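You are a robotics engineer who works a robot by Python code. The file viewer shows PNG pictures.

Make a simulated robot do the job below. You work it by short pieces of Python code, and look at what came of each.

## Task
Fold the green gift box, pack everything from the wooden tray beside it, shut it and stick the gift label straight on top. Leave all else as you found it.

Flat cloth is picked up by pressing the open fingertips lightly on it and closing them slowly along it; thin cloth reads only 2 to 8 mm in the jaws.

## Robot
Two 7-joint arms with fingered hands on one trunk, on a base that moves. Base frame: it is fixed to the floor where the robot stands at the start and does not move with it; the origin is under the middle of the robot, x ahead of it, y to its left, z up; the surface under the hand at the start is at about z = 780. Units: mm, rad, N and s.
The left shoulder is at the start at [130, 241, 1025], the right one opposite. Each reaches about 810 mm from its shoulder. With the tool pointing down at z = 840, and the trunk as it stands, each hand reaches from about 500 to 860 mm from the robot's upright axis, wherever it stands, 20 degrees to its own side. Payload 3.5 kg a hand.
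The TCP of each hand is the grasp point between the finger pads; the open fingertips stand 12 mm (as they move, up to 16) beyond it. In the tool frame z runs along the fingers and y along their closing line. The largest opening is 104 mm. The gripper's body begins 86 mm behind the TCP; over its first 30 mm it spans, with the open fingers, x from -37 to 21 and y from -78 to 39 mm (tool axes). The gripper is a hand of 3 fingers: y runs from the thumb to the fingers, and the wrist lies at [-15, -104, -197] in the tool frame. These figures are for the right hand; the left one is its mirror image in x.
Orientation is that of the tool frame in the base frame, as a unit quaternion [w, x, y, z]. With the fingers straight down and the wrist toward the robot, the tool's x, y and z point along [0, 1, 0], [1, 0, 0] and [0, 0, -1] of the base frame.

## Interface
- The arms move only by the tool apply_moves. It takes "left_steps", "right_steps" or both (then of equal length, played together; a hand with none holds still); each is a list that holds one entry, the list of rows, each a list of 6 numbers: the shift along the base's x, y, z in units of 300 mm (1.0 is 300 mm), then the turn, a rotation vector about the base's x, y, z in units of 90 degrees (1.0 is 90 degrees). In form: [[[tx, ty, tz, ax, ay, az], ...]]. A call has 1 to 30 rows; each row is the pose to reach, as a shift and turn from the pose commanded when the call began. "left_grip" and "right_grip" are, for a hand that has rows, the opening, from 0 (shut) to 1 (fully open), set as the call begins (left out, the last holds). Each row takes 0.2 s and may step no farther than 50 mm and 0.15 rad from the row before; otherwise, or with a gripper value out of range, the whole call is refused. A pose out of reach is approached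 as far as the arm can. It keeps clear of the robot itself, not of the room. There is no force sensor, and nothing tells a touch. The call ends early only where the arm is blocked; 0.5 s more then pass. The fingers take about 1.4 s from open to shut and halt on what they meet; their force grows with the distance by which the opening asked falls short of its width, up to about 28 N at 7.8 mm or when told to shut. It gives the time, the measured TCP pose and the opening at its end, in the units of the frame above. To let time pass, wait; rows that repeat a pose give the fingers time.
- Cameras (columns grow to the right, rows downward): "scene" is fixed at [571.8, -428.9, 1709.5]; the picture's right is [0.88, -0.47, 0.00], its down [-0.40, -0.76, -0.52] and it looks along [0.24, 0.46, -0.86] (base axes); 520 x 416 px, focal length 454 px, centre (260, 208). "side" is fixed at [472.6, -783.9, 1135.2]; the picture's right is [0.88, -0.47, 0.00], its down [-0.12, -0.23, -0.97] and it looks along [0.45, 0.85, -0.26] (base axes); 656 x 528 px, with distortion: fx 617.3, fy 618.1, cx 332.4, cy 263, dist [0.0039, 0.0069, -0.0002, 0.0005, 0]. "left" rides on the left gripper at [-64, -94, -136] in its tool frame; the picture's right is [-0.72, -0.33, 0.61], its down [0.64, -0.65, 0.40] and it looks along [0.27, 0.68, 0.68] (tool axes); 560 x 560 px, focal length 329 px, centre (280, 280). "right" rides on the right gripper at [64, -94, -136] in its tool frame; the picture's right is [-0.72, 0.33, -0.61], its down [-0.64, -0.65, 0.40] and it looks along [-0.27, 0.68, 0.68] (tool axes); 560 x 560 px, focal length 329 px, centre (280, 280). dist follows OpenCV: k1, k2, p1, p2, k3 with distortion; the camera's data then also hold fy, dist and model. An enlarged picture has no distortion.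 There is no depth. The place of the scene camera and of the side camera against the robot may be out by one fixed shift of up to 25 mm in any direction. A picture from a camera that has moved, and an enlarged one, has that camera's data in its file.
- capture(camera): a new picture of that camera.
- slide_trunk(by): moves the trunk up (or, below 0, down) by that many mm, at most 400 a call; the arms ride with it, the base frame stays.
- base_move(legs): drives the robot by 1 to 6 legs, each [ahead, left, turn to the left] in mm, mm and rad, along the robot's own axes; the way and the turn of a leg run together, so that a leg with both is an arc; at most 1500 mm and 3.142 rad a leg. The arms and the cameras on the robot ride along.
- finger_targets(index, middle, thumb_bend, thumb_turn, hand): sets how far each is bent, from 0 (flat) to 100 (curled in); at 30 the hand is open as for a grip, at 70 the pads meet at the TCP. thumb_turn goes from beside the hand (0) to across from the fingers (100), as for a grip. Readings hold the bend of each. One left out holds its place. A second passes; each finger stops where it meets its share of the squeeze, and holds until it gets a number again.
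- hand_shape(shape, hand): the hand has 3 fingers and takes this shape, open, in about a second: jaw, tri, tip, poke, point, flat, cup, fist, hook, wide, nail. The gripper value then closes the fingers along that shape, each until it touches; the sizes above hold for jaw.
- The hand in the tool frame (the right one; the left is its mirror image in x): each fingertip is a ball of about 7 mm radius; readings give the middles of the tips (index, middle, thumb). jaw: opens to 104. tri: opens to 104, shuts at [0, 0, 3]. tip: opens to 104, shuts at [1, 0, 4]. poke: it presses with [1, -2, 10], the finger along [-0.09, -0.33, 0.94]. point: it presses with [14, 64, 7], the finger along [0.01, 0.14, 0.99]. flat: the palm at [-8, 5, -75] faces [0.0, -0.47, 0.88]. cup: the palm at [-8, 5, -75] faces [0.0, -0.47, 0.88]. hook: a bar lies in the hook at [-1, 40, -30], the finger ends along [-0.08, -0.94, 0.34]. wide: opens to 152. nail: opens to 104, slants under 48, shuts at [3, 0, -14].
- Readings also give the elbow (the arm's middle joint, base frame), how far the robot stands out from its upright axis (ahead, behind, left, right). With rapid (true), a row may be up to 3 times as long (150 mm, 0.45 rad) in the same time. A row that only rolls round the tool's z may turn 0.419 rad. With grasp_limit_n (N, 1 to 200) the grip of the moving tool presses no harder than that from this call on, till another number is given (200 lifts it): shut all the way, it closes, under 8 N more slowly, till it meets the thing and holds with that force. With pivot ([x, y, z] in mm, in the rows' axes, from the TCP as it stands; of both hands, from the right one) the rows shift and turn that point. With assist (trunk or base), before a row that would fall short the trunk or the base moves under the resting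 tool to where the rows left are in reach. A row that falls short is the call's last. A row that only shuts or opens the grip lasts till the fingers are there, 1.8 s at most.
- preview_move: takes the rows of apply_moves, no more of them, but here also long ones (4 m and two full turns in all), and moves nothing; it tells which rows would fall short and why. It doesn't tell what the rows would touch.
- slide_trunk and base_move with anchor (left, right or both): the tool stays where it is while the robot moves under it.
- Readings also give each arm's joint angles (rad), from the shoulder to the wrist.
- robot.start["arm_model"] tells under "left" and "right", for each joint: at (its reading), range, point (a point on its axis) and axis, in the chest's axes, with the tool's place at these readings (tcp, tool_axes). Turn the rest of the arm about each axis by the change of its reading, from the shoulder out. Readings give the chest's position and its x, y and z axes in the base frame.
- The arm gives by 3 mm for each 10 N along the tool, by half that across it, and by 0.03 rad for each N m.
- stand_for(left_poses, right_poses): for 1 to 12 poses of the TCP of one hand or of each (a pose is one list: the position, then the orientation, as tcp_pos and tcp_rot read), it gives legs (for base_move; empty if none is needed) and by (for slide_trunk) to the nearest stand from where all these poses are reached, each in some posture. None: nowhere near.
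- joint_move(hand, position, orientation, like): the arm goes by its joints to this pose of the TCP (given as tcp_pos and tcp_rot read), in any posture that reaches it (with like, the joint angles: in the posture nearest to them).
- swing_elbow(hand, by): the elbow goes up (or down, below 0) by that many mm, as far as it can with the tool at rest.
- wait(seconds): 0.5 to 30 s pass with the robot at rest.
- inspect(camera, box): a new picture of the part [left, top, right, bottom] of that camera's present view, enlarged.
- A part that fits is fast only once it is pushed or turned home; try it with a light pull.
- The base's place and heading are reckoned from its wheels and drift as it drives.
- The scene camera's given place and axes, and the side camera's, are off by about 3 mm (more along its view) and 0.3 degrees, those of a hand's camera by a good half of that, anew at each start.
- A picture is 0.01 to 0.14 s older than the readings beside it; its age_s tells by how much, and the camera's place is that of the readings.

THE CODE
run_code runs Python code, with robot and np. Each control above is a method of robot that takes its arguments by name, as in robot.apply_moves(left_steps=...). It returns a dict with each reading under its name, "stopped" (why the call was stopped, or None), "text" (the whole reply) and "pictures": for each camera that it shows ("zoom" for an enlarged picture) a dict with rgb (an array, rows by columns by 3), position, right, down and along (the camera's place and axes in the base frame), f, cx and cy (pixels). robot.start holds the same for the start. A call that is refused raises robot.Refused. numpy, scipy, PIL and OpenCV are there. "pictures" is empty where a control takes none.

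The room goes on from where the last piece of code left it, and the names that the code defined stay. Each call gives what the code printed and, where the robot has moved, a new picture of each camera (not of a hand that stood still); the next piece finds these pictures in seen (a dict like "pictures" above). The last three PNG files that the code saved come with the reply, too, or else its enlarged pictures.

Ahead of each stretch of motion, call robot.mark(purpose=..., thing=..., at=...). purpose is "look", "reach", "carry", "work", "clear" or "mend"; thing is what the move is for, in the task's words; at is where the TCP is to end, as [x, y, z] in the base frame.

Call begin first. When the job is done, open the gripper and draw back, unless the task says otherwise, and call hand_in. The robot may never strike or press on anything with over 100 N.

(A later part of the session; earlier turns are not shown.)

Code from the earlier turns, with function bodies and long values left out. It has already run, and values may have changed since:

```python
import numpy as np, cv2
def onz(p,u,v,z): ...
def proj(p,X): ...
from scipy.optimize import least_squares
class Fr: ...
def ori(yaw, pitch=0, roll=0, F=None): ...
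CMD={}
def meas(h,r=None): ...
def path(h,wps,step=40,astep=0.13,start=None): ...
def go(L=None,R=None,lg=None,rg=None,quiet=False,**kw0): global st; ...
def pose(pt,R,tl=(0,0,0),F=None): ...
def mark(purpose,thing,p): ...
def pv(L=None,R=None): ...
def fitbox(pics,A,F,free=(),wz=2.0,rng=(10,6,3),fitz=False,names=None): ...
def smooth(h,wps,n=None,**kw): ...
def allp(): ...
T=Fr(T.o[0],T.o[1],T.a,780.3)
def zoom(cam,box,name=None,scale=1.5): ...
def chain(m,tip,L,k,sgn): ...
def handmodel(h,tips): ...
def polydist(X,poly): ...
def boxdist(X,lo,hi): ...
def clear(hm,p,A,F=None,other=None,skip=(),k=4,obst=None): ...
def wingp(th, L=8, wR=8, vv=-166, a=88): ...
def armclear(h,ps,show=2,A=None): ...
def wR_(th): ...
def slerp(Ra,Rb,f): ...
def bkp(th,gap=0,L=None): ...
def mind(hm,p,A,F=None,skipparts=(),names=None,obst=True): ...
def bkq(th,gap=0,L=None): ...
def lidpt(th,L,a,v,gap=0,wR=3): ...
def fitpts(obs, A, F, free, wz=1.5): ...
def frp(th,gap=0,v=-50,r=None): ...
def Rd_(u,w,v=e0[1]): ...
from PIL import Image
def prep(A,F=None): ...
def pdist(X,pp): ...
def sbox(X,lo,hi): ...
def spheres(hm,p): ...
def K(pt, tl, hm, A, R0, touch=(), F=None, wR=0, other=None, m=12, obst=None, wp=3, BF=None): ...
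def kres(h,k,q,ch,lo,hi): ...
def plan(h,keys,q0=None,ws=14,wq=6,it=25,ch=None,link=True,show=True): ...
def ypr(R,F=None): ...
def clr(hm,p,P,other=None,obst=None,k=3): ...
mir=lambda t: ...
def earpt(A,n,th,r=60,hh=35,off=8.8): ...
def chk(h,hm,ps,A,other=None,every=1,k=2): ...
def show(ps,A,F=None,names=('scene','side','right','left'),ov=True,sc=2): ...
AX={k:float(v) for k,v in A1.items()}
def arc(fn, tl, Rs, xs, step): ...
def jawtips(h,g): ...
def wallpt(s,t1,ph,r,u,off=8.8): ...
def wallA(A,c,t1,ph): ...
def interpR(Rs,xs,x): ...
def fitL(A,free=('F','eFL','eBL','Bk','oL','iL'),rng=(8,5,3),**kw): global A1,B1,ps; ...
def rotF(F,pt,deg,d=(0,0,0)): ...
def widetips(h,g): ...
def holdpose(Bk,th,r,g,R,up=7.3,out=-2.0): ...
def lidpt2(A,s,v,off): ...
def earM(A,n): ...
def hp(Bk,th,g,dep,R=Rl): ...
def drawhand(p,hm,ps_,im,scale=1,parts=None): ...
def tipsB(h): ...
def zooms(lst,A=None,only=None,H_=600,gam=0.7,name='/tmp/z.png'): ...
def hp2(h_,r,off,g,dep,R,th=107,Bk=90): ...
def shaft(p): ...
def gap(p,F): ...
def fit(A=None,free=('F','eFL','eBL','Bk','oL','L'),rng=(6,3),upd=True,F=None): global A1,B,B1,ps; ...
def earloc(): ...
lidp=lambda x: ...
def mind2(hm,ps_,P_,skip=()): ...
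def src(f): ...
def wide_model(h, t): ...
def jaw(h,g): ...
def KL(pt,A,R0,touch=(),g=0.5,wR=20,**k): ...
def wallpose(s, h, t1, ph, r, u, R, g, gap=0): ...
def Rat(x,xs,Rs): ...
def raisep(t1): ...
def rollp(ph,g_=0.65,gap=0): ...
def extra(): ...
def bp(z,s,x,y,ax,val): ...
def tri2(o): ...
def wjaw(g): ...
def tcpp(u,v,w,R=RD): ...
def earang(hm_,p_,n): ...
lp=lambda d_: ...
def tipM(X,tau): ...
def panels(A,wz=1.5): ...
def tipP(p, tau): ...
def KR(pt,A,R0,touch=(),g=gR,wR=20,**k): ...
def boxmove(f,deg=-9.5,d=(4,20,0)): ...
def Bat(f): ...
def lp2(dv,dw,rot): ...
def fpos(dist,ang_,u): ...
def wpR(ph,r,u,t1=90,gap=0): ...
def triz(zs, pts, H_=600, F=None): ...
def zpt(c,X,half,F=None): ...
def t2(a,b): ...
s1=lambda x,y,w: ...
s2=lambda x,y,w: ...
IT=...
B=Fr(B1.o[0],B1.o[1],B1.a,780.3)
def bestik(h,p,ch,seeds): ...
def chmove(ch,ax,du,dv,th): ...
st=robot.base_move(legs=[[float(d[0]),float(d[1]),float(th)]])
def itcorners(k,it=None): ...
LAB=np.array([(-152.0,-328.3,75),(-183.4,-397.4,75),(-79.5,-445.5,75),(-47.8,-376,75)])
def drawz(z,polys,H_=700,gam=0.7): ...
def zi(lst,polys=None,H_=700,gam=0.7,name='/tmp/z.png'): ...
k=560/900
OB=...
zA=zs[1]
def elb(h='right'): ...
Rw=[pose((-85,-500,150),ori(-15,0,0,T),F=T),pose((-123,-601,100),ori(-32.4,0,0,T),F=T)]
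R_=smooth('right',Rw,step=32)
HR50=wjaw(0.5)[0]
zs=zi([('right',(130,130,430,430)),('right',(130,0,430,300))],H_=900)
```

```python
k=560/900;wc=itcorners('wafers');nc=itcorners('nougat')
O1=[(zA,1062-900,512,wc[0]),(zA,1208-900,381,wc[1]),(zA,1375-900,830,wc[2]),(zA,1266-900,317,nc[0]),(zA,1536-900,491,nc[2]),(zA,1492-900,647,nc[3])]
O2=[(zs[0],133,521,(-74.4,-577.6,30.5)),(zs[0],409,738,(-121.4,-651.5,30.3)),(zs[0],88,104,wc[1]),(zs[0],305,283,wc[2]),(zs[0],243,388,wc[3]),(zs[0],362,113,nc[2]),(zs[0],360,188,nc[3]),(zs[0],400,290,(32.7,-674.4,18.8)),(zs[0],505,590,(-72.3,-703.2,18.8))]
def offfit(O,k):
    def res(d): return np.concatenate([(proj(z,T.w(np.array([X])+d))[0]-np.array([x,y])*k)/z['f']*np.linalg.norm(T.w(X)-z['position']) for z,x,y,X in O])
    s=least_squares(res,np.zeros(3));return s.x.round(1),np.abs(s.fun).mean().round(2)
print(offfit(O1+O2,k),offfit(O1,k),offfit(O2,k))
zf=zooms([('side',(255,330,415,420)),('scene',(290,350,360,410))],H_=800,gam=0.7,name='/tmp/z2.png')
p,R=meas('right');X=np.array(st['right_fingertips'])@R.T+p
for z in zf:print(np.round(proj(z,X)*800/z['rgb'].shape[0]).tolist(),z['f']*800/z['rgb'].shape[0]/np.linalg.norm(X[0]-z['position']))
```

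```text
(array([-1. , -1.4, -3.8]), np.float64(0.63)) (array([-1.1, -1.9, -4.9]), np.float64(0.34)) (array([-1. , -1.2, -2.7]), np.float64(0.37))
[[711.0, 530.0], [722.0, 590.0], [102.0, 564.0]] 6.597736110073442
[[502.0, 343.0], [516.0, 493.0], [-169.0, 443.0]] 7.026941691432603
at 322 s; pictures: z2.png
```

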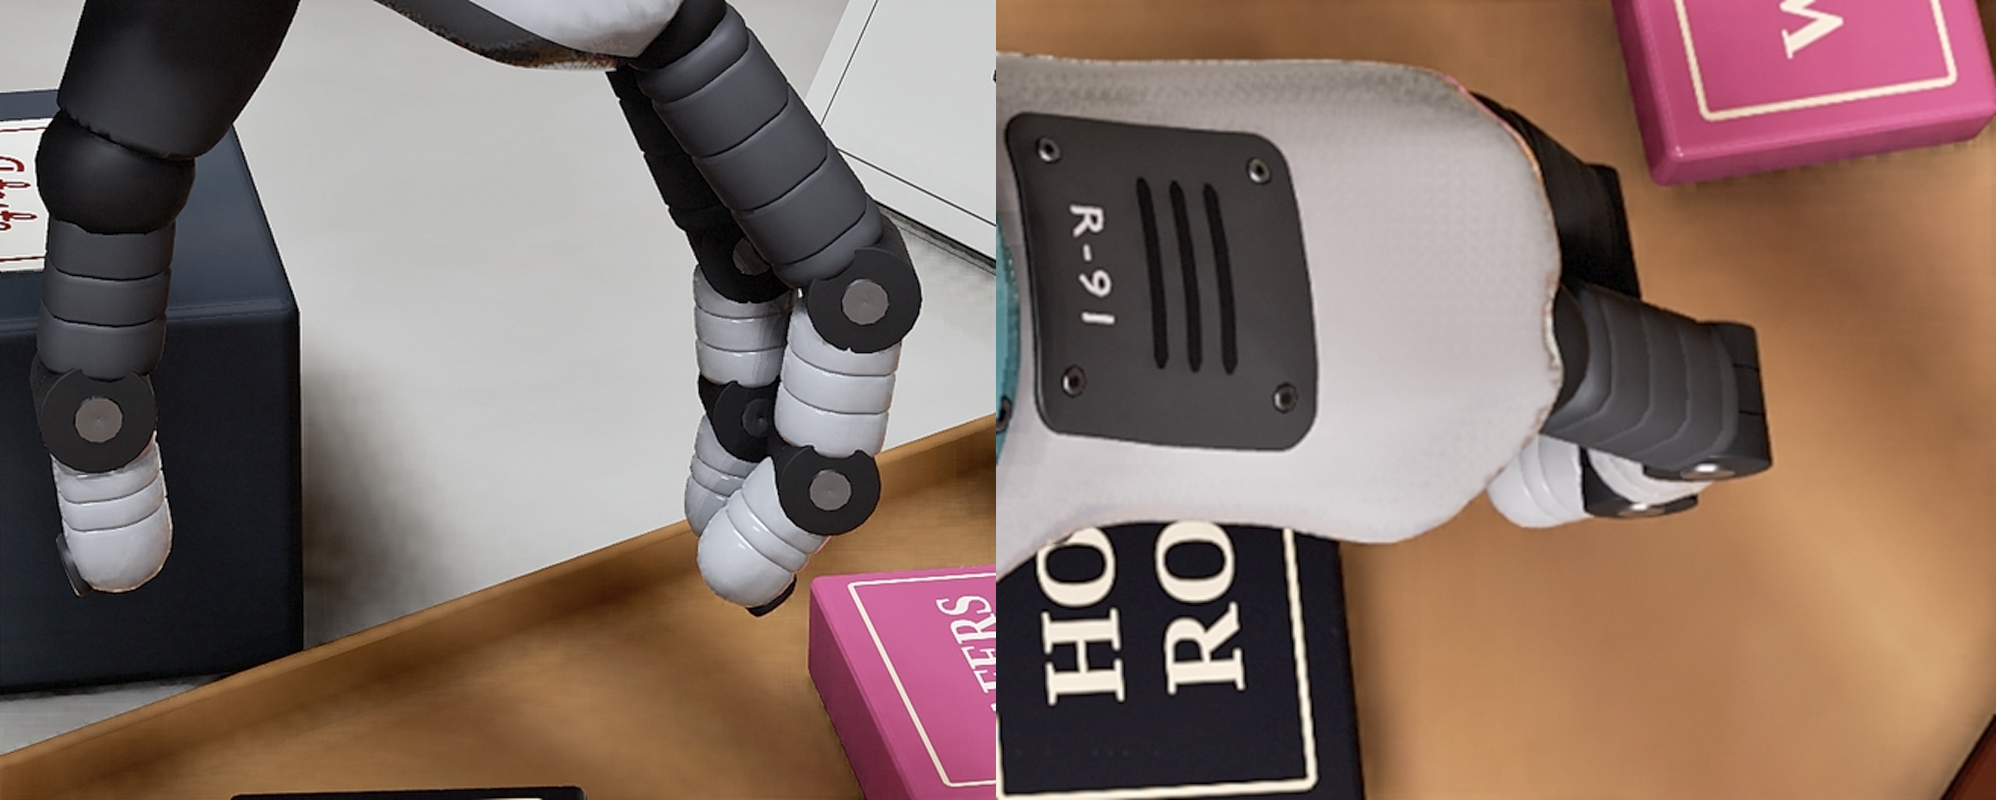

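```python
for k_,it in IT.items():
    if k_!='blue': it['c']=(it['c'][0]-2.2,it['c'][1]-0.3);it['top']-=3.8
IT['blue'].update(c=(-124,-712),top=27);WF=4.7
for it in IT.values(): it['H']=it['top']-WF
Rg=ori(-32.4,0,0,T);pg=pose((*IT['roast']['c'],20.5),Rg,(-1,0,0),F=T)
R_=path('right',[((pg[0]+[0,0,30]),Rg,25),(*pg,12)])
print(len(R_),pv(None,R_))
mark('reach','HOUSE ROAST pack',pg)
go(None,R_);print(elb())
go(None,[pg],rg=0,grasp_limit_n=18)
zs=zi([('side',(260,380,400,528)),('right',(150,200,400,450))],H_=700)
```

```text
5 ok
["right joints allow a turn about the tool's z of: [3.84, -3.84]"]
l tcp [-121.7  191.9  139. ] meas-cmd [ 0.   0.  -0.1] rot [0. 0. 0.] open 69.0 q [1.21, 0.84, -0.91, 1.54, 1.74, -1.42, -0.94]
   tips [[-111.5, 151.6, 134.6], [-95.4, 158.5, 135.3], [-136.7, 229.3, 136.0]] [44.0, 44.0, 43.0, 99.0]
r tcp [ -83.4 -638.7   20.3] meas-cmd [-0.1  0.1 -0.2] rot [-0.2 -0.2 -0. ] open 75.1 q [-0.32, 0.4, 0.81, 2.15, 0.32, -1.42, 0.55]
   tips [[-43.2, -659.7, 16.0], [-54.8, -674.3, 16.0], [-119.7, -612.4, 16.8]] [41.0, 41.0, 41.0, 99.0]
[-485. -545.  130.]
["right joints allow a turn about the tool's z of: [3.84, -3.84]"]
l tcp [-121.8  191.8  139. ] meas-cmd [-0.  -0.1 -0.1] rot [0. 0. 0.] open 69.0 q [1.21, 0.84, -0.91, 1.54, 1.74, -1.42, -0.94]
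   tips [[-111.5, 151.6, 134.6], [-95.4, 158.4, 135.3], [-136.8, 229.2, 136.0]] [44.0, 44.0, 43.0, 99.0]
r tcp [ -83.2 -638.8   20.6] meas-cmd [0.1 0.  0.1] rot [-0.2 -0.2 -0. ] open 51.4 q [-0.32, 0.4, 0.81, 2.15, 0.32, -1.42, 0.55]
   tips [[-53.5, -654.1, 16.9], [-63.5, -667.6, 16.3], [-110.4, -618.0, 17.3]] [50.0, 50.0, 50.0, 100.0]
at 325 s; pictures: scene, right, side, z.png
```

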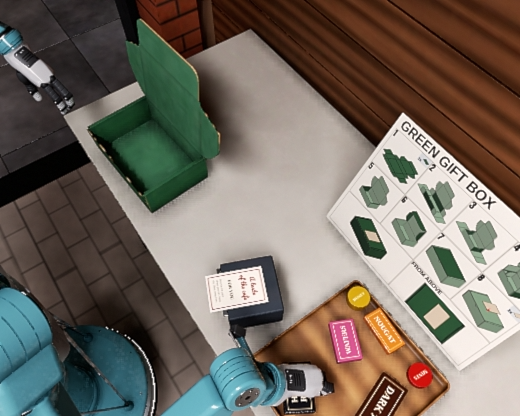

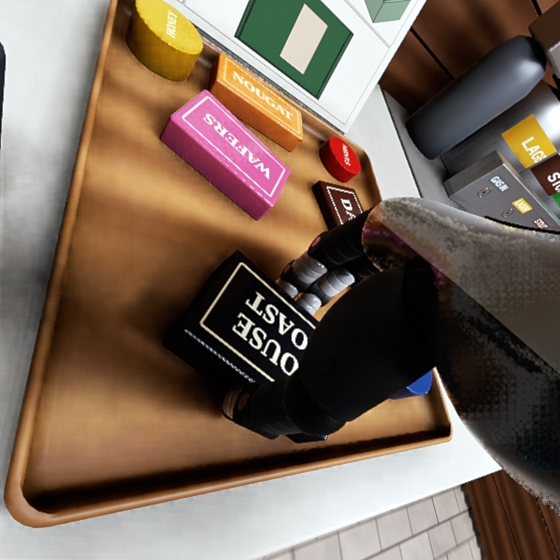

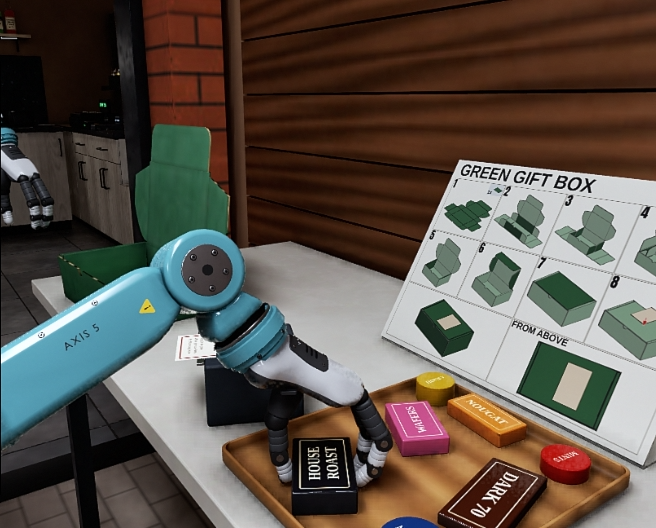

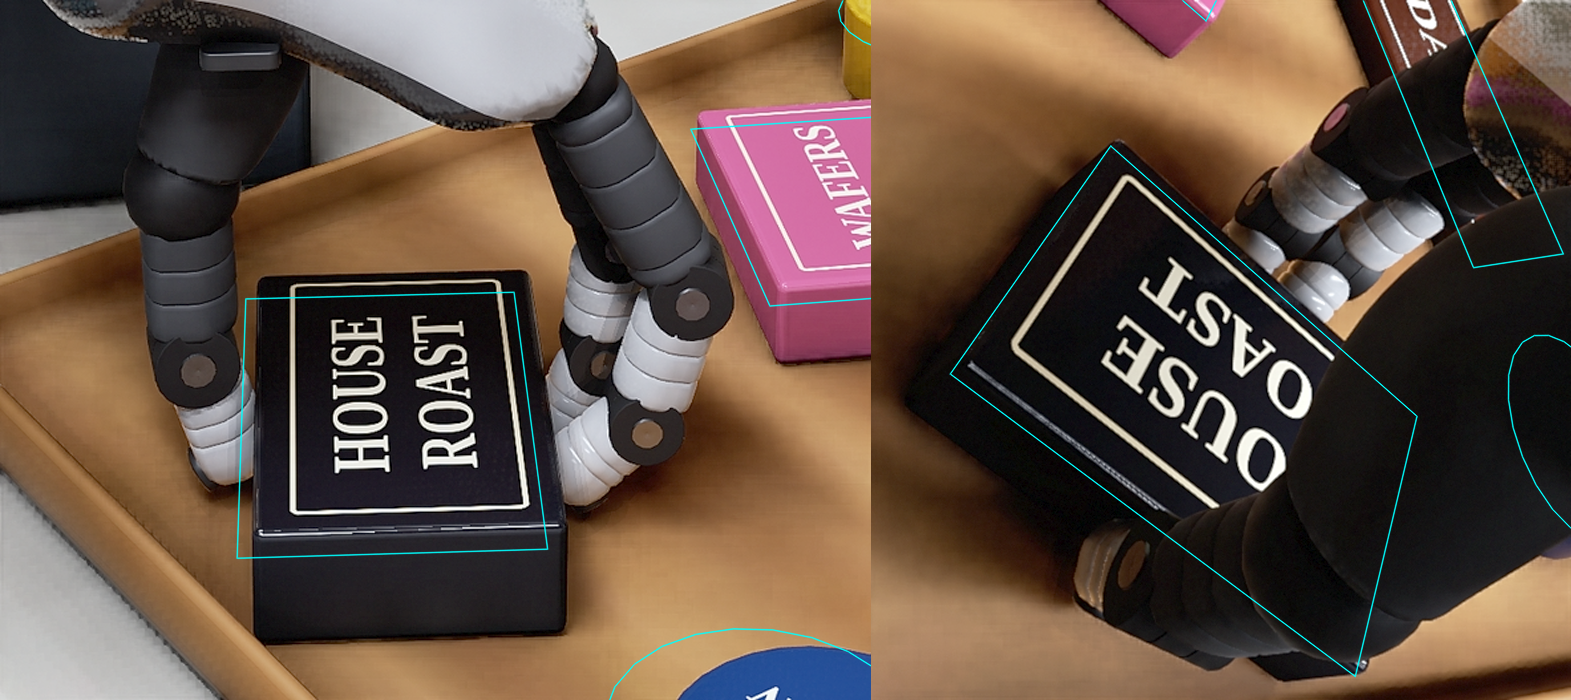

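```python
def carry(tgt,yaw0,yaw1,pitch=0,step=42,hi_=138):
    p0=T.l(CMD['right'][0]);t=T.l(tgt[0]);R0=CMD['right'][1];R1=tgt[1];Rm=lambda f:ori(yaw0+(yaw1-yaw0)*f,pitch,0,T)
    W=[pose((p0[0],p0[1],p0[2]+22),R0,F=T),pose((p0[0]+0.03*(t[0]-p0[0]),p0[1]+8,85),Rm(0.05),F=T),pose((p0[0]+0.25*(t[0]-p0[0])-15,p0[1]+min(90,0.15*(t[1]-p0[1])),128),Rm(0.2),F=T),
       pose((0.5*(p0[0]+t[0])-30,-330,hi_+4),Rm(0.55),F=T),pose((t[0]-12,t[1]-90,hi_),Rm(0.92),F=T),tgt]
    return path('right',[(*W[0],11)])+smooth('right',W[1:],step=step,start=W[0])
yB=np.degrees(B.a-T.a)
tg=pose((-30,-57,118),ori(0,0,0),(-1,0,0))
R_=carry(tg,-32.4,yB)
print(len(R_),pv(None,R_));HR33=wjaw(0.34)[0];chk('right',HR33,R_,AX,every=3)
```

```text
19 right hand would fall short: row 6, 7, 8, 9, 10, 11, 12, 13, 14, 15, 16, 17, 18, 19 (row 6: joint 4 at its end (1 is at the shoulder); short by 8.0 mm and 0.0 rad; another posture of the arm reaches the last pose; with assist the robot looks for a place from which the rows are in reach)
  r 0 [ -83. -639.   32.] table/mid3:17 stand/cam:74
  r 3 [ -84. -610.   96.] table/mid3:81 stand/th2:86
  r 6 [ -89. -500.  132.] stand/idx3:29 label/th3:35
  r 9 [ -88. -382.  141.] label/idx3:35 stand/mid3:37
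  r 12 [ -70. -265.  140.] stand/mid3:75 label/mid3:88
  r 15 [ -49. -149.  137.] oR/idx3:42 F/th3:45
  r 18 [-30. -56. 118.] F/th3:28 iR/mid3:53
at 325 s; pictures: scene, side
```

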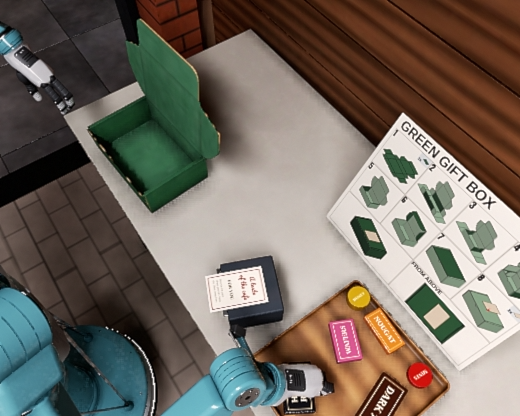

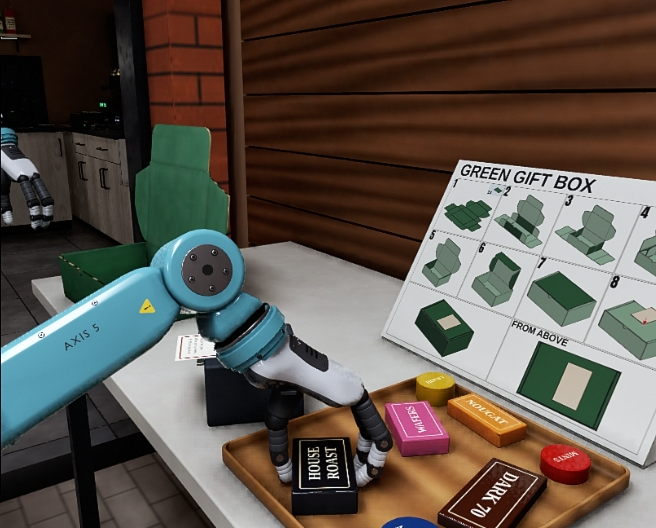

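```python
def carry(tgt,yaw0,yaw1,pitch=0,step=42,hi_=138):
    p0=T.l(CMD['right'][0]);t=T.l(tgt[0]);R0=CMD['right'][1];Rm=lambda f:ori(yaw0+(yaw1-yaw0)*f,pitch,0,T)
    um=max(-35,p0[0]*0.3-20)
    W=[pose((p0[0],p0[1],p0[2]+22),R0,F=T),pose((p0[0]+0.08*(um-p0[0]),p0[1]+10,82),Rm(0.05),F=T),pose((p0[0]+0.5*(um-p0[0]),p0[1]+0.4*(-360-p0[1]),126),Rm(0.2),F=T),
       pose((um,-360,hi_+2),Rm(0.5),F=T),pose((0.35*um+0.65*min(t[0],-90),-190,hi_),Rm(0.8),F=T)]
    if t[1]>20: W.append(pose((t[0]-8,t[1]-75,hi_-4),Rm(0.97),F=T))
    W.append(tgt)
    return path('right',[(*W[0],11)])+smooth('right',W[1:],step=step,start=W[0])
R_=carry(tg,-32.4,yB);t_=pv(None,R_)
print(len(R_),t_);chk('right',HR33,R_,AX,every=3)
if t_=='ok':
    mark('carry','HOUSE ROAST pack',tg);go(None,R_);print(elb())
    ps=allp();B1,A1=fitbox(ps[:2],AX,B,free=('oR','oL','F','Bk','L'),rng=(6,3));B2,_=fitbox(ps[:1],A1,B,rng=(6,3));show(ps,A1,B1)
```

```text
19 ok
  r 0 [ -83. -639.   32.] table/mid3:17 stand/cam:74
  r 3 [ -64. -609.   93.] stand/th2:74 table/mid3:78
  r 6 [ -15. -506.  130.] stand/th3:27 label/th3:66
  r 9 [  19. -392.  140.] stand/mid3:36 label/th3:52
  r 12 [  -7. -273.  138.] stand/th3:86 wR/idx1:90
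  r 15 [ -22. -154.  129.] oR/idx3:37 iR/idx3:41
  r 18 [-30. -56. 118.] F/th3:28 iR/mid3:53
["right joints allow a turn about the tool's z of: [1.92, -3.142]"]
l tcp [-121.7  191.7  139.1] meas-cmd [ 0.1 -0.2  0. ] rot [0. 0. 0.] open 69.0 q [1.21, 0.84, -0.91, 1.54, 1.74, -1.42, -0.94]
   tips [[-111.5, 151.4, 134.7], [-95.3, 158.3, 135.4], [-136.7, 229.1, 136.1]] [44.0, 44.0, 43.0, 99.0]
r tcp [-30.3 -55.6 120. ] meas-cmd [-0.3  0.4  2. ] rot [-0.1  0.3 -0.1] open 49.7 q [1.33, 0.23, -1.31, 1.77, 0.54, -1.87, 1.6]
   tips [[2.1, -50.4, 116.0], [2.6, -66.9, 115.4], [-65.2, -55.3, 117.0]] [51.0, 51.0, 54.0, 100.0]
[-169. -305.  266.]
n [136, 277] med 0.95 in T [-91.2  45.3  -0. ] 4.24 {'oR': np.float64(90.1), 'oL': np.float64(91.7), 'F': np.float64(85.3), 'Bk': np.float64(87.9), 'L': np.float64(-2.9)}
n [136] med 0.65 in T [-90.9  45.6  -0. ] 3.94 {}
at 329 s; pictures: scene, right, side, fixed.png, hands.png
```

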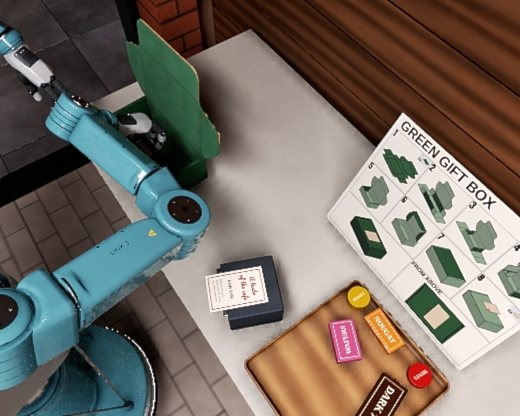

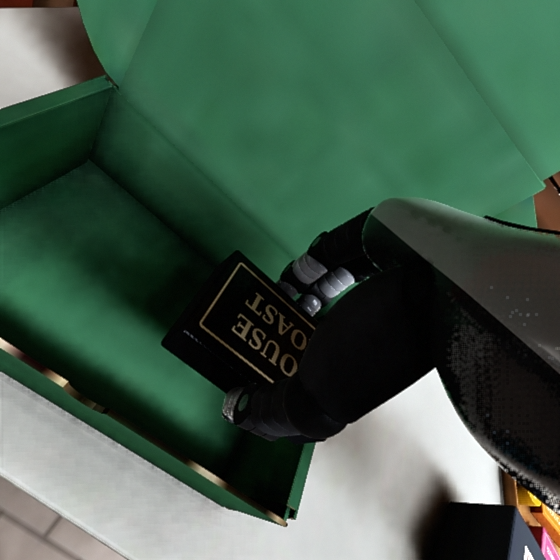

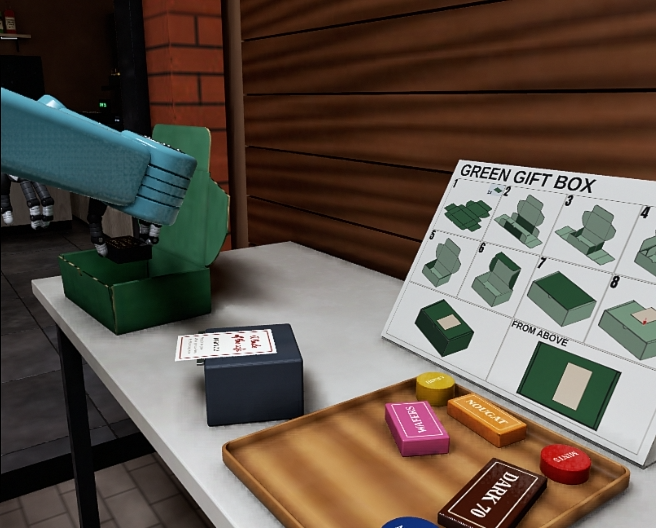

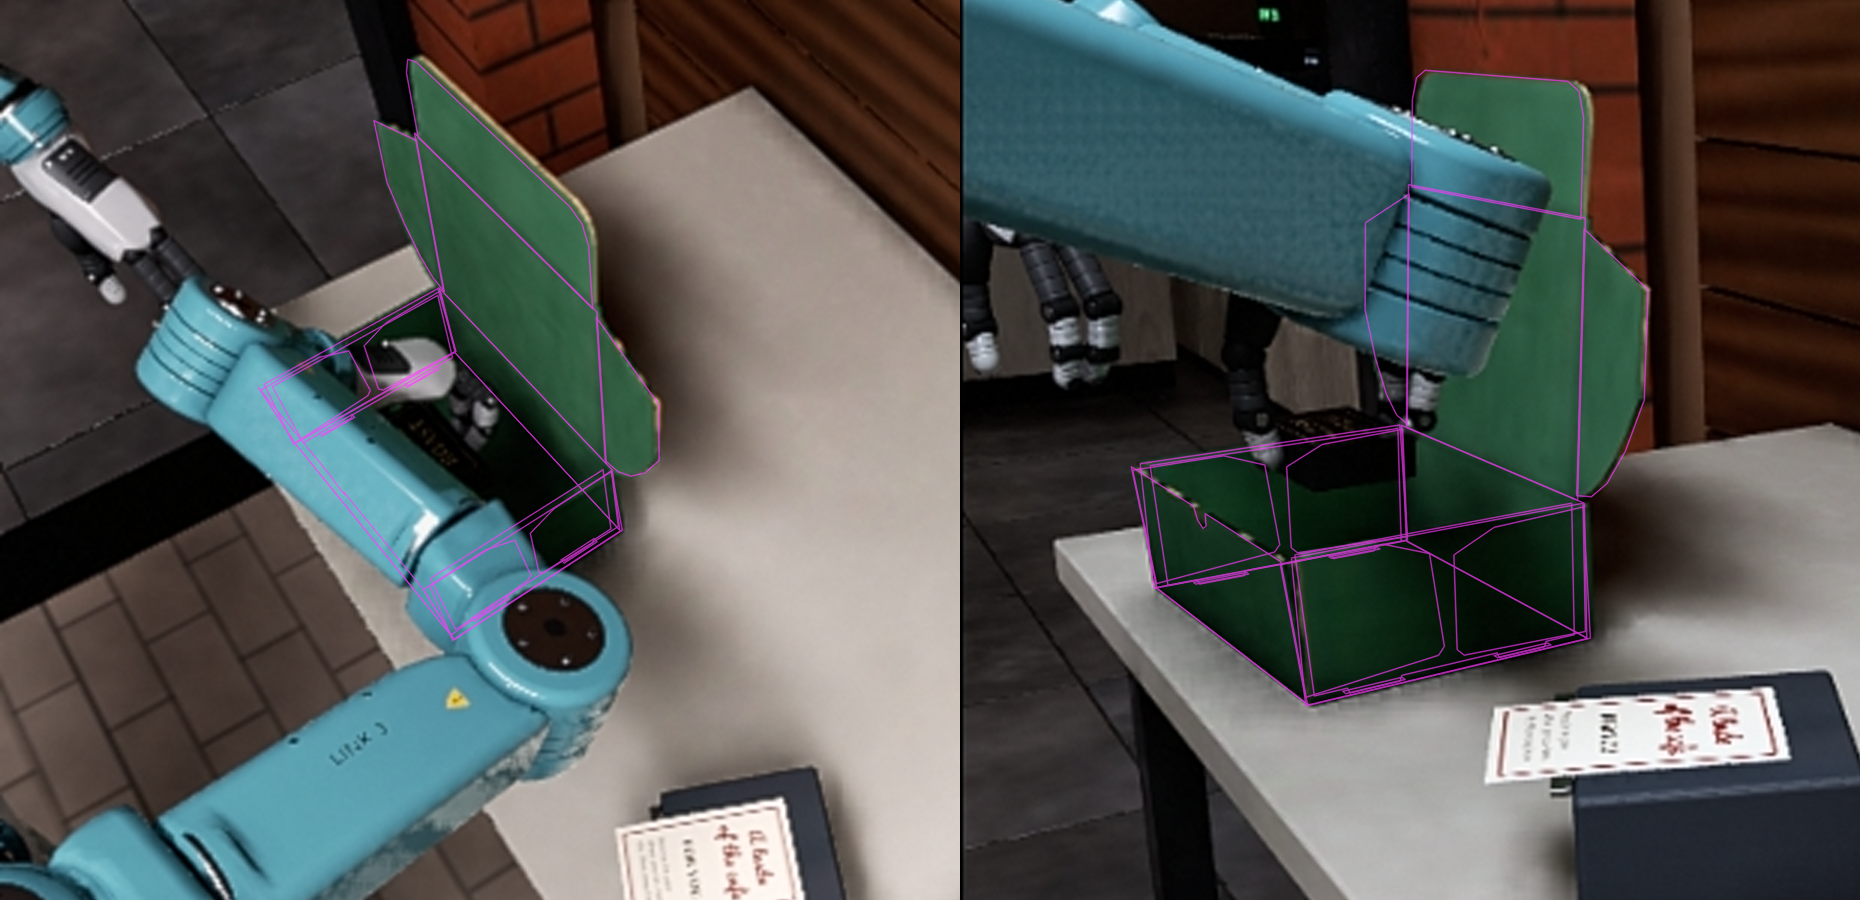

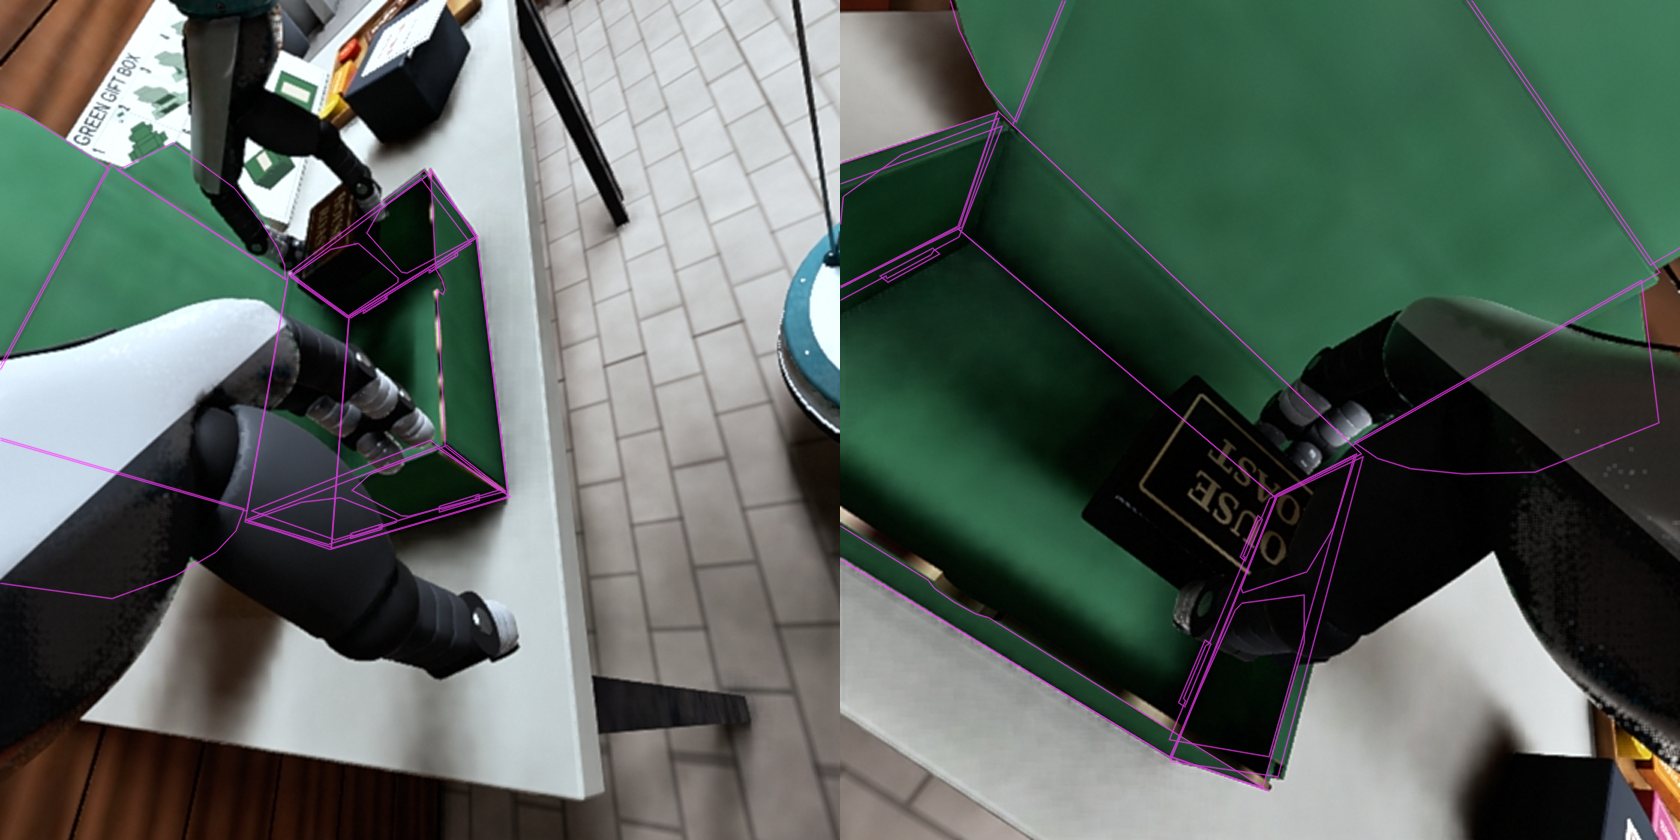

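```python
B=Fr(*T.w((-91,45.3,0))[:2],T.a+np.radians(4.1),780.3);AX.update(F=86,Bk=90,L=-6)
tp=pose((-30,-57,17.3),ori(0,0,0),(-1,0,0))
R_=path('right',[(tp[0]+[0,0,22],tp[1],27),(tp[0]+[0,0,6],tp[1],16),(*tp,6)]);t_=pv(None,R_);print(len(R_),t_)
chk('right',HR33,R_[-3:],AX)
if t_=='ok':
    mark('carry','HOUSE ROAST pack',tp);go(None,R_);print(elb())
    ps=allp();zs=zi([('right',(130,200,380,450)),zpt('left',(-30,-57,10),50)],polys=[],gam=0.5)
```

```text
5 ok
  r 0 [-30. -56.  39.] F/th3:10 base/mid3:22
  r 1 [-30. -56.  23.] base/mid3:6 table/mid3:9
  r 2 [-30. -56.  17.] base/mid3:-0 table/mid3:3
["right joints allow a turn about the tool's z of: [1.571, -2.793]"]
l tcp [-122.   190.3  139.2] meas-cmd [-0.1 -0.1  0.1] rot [0. 0. 0.] open 69.0 q [1.21, 0.84, -0.91, 1.54, 1.74, -1.42, -0.94]
   tips [[-111.6, 150.1, 134.8], [-95.5, 157.1, 135.5], [-137.3, 227.7, 136.2]] [44.0, 44.0, 43.0, 99.0]
r tcp [-30.3 -56.1  18.6] meas-cmd [-0.3 -0.1  1.3] rot [ 0.   0.  -0.1] open 49.8 q [1.18, 0.24, -1.44, 1.65, 0.39, -1.68, 1.66]
   tips [[2.1, -50.8, 14.7], [1.7, -67.0, 14.7], [-65.2, -55.8, 15.4]] [51.0, 51.0, 53.0, 100.0]
[-188. -315.  222.]
at 331 s; pictures: scene, right, side, z.png
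```

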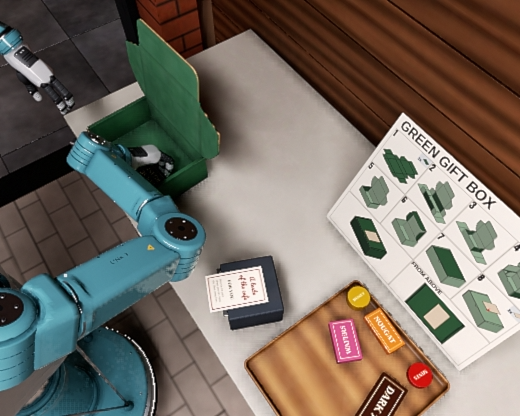

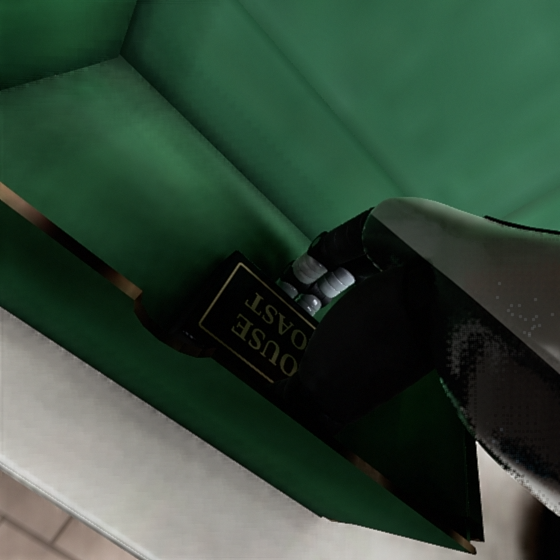

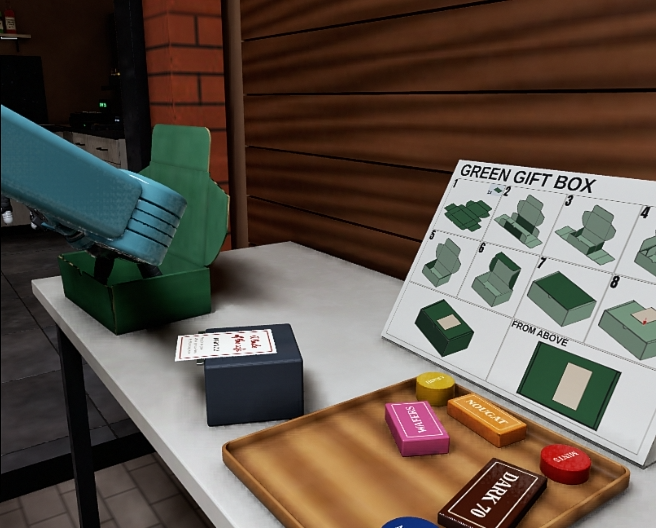

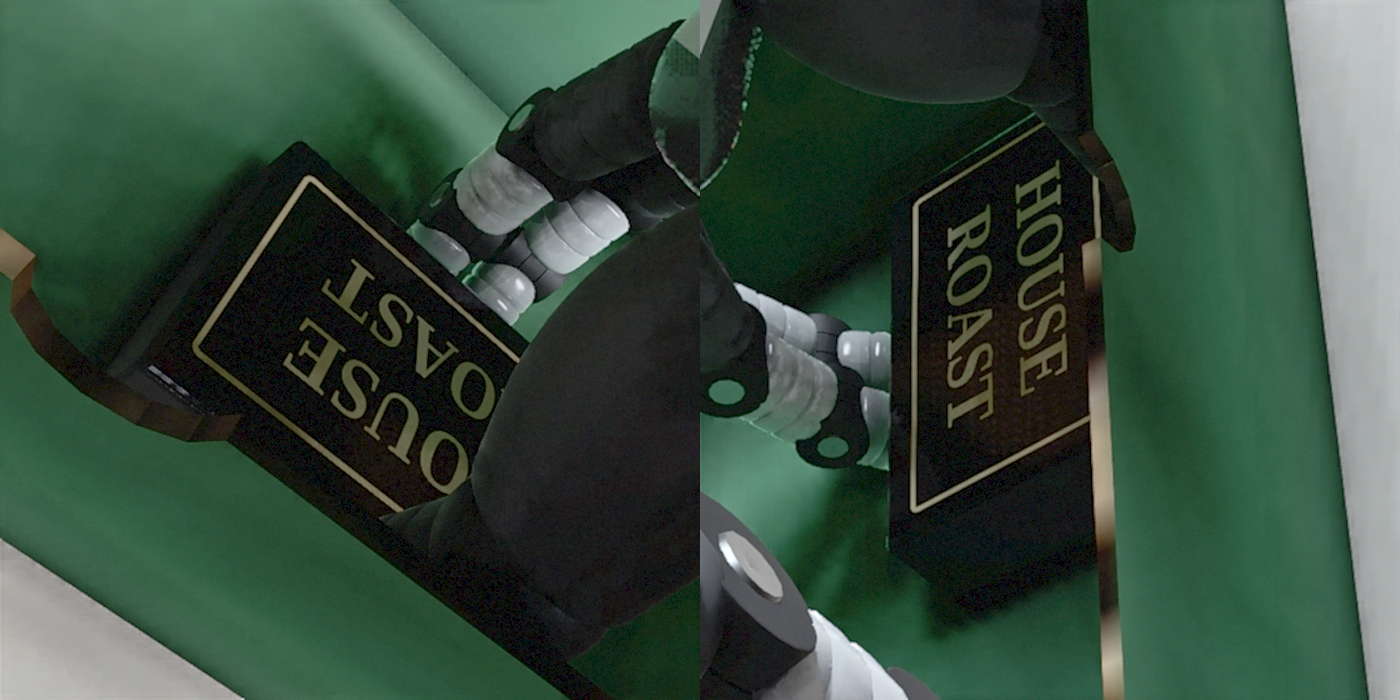

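```python
def back(tgt,yaw0,yaw1,pitch0=0,pitch1=0,step=45,hi_=128):
    p0=T.l(CMD['right'][0]);t=T.l(tgt[0]);R0=CMD['right'][1];Rm=lambda f:ori(yaw0+(yaw1-yaw0)*f,pitch0+(pitch1-pitch0)*f,0,T)
    um=max(-35,t[0]*0.3-20)
    W=[pose((p0[0],p0[1],p0[2]+26),R0,F=T),pose((p0[0],p0[1]-4,100),R0,F=T),pose((p0[0]-2,p0[1]-60,hi_-2),Rm(0.06),F=T)]
    if p0[1]>-60: W.append(pose((0.35*um+0.65*min(p0[0],-90),-190,hi_),Rm(0.25),F=T))
    W+=[pose((um,-360,hi_),Rm(0.5),F=T),pose((t[0]+0.4*(um-t[0]),t[1]+0.35*(-360-t[1]),hi_-8),Rm(0.88),F=T),tgt]
    return path('right',[(*W[0],13)])+smooth('right',W[1:],step=step,start=W[0])
def release(w,thing):
    mark('clear',thing,CMD['right']);go(None,[CMD['right']],rg=w/152,quiet=True,grasp_limit_n=200)
IT['roast']['gone']=1
a=np.radians(IT['dark']['a']);cD=np.array(IT['dark']['c'])+12*np.array([np.cos(a),np.sin(a)])
hv=pose((*cD,62),ori(-74.6,0,0,T),(-1,0,0),F=T)
R_=back(hv,yB,-74.6);t_=pv(None,R_);print(len(R_),t_);chk('right',wjaw(0.42)[0],R_,AX,every=3)
if t_=='ok':
    release(63,'HOUSE ROAST pack');print(st['right_opening'])
    mark('reach','DARK 70 bar',hv);go(None,R_);print(elb())
    ps=allp();zs=zi([('right',(150,200,400,450)),('side',(420,400,640,528)),zpt('scene',(-10,-30,20),45)],gam=0.7,H_=600)
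```

```text
21 ok
  r 0 [-30. -56.  30.] F/th3:4 base/mid3:13
  r 3 [-32. -75. 107.] F/th3:16 iR/mid3:30
  r 6 [ -17. -199.  127.] wR/idx1:56 oR/th3:64
  r 9 [  17. -325.  128.] stand/mid3:47 label/th3:74
  r 12 [  40. -451.  127.] stand/th3:24 label/th3:77
  r 15 [  37. -581.  122.] stand/th3:28 table/mid3:107
  r 18 [  35. -704.   89.] table/mid3:74 stand/th3:121
  r 20 [  34. -761.   62.] table/mid3:47 stand/wrist:151
63.4
["right joints allow a turn about the tool's z of: [1.047, -0.873]"]
l tcp [-122.   190.4  139.1] meas-cmd [-0.1  0.   0. ] rot [0. 0. 0.] open 69.0 q [1.2, 0.84, -0.91, 1.54, 1.74, -1.41, -0.95]
   tips [[-111.5, 150.2, 134.7], [-95.5, 157.2, 135.4], [-137.3, 227.8, 136.1]] [44.0, 44.0, 43.0, 99.0]
r tcp [  34.6 -761.4   63. ] meas-cmd [ 0.1 -0.6  1. ] rot [-0.1  0.2 -0.2] open 63.4 q [1.19, 1.58, -1.44, 1.42, 0.95, -1.23, 1.8]
   tips [[48.1, -798.0, 58.8], [30.9, -800.7, 59.7], [26.7, -721.8, 59.8]] [46.0, 46.0, 46.0, 99.0]
[-298. -644.  370.]
at 337 s; pictures: scene, right, side
```

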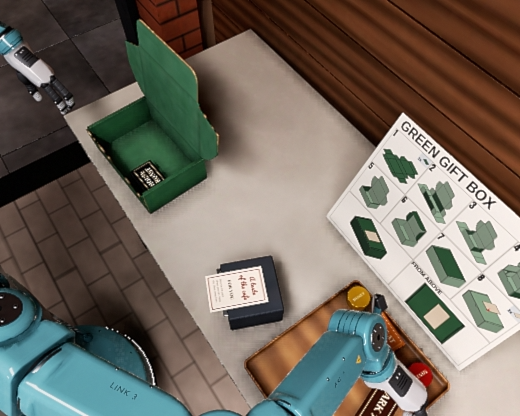

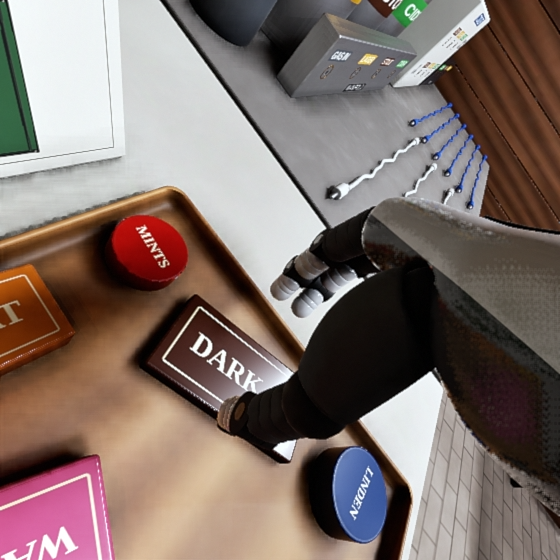

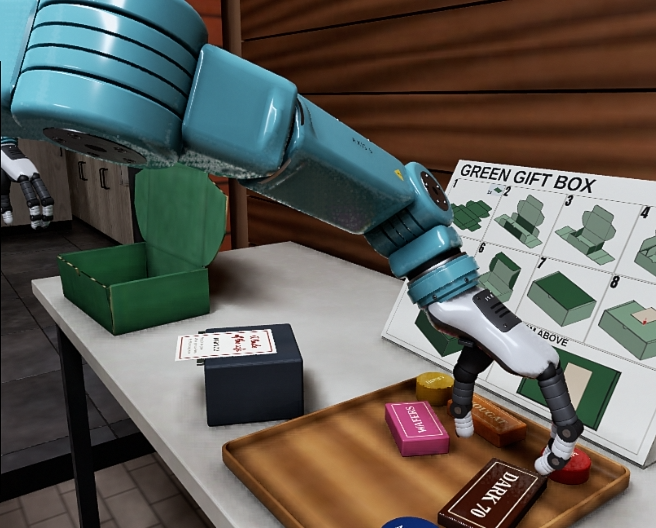

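View /tmp/z.png

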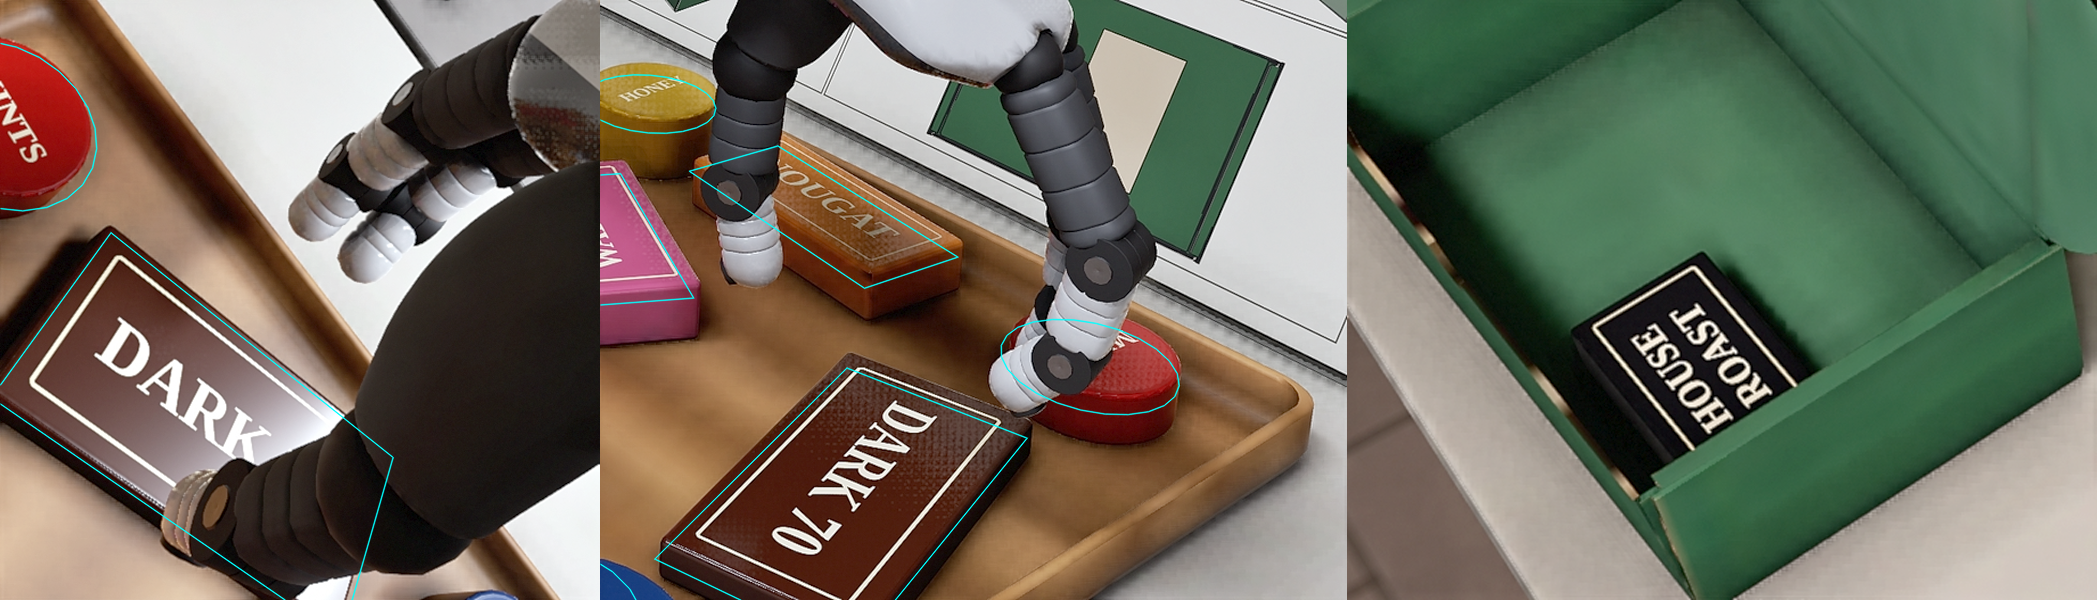

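```python
B1,A1=fitbox(ps[1:],AX,B,free=('F','Bk','L'),rng=(6,3))
zr=zi([('right',(100,180,320,400)),('right',(270,400,430,560))],gam=0.8,H_=900,name='/tmp/z2.png')
```

```text
n [321, 418, 351] med 0.86 in T [-93.6  43.4  -0. ] 3.83 {'F': np.float64(84.1), 'Bk': np.float64(91.9), 'L': np.float64(-9.2)}
at 337 s; pictures: z2.png
```

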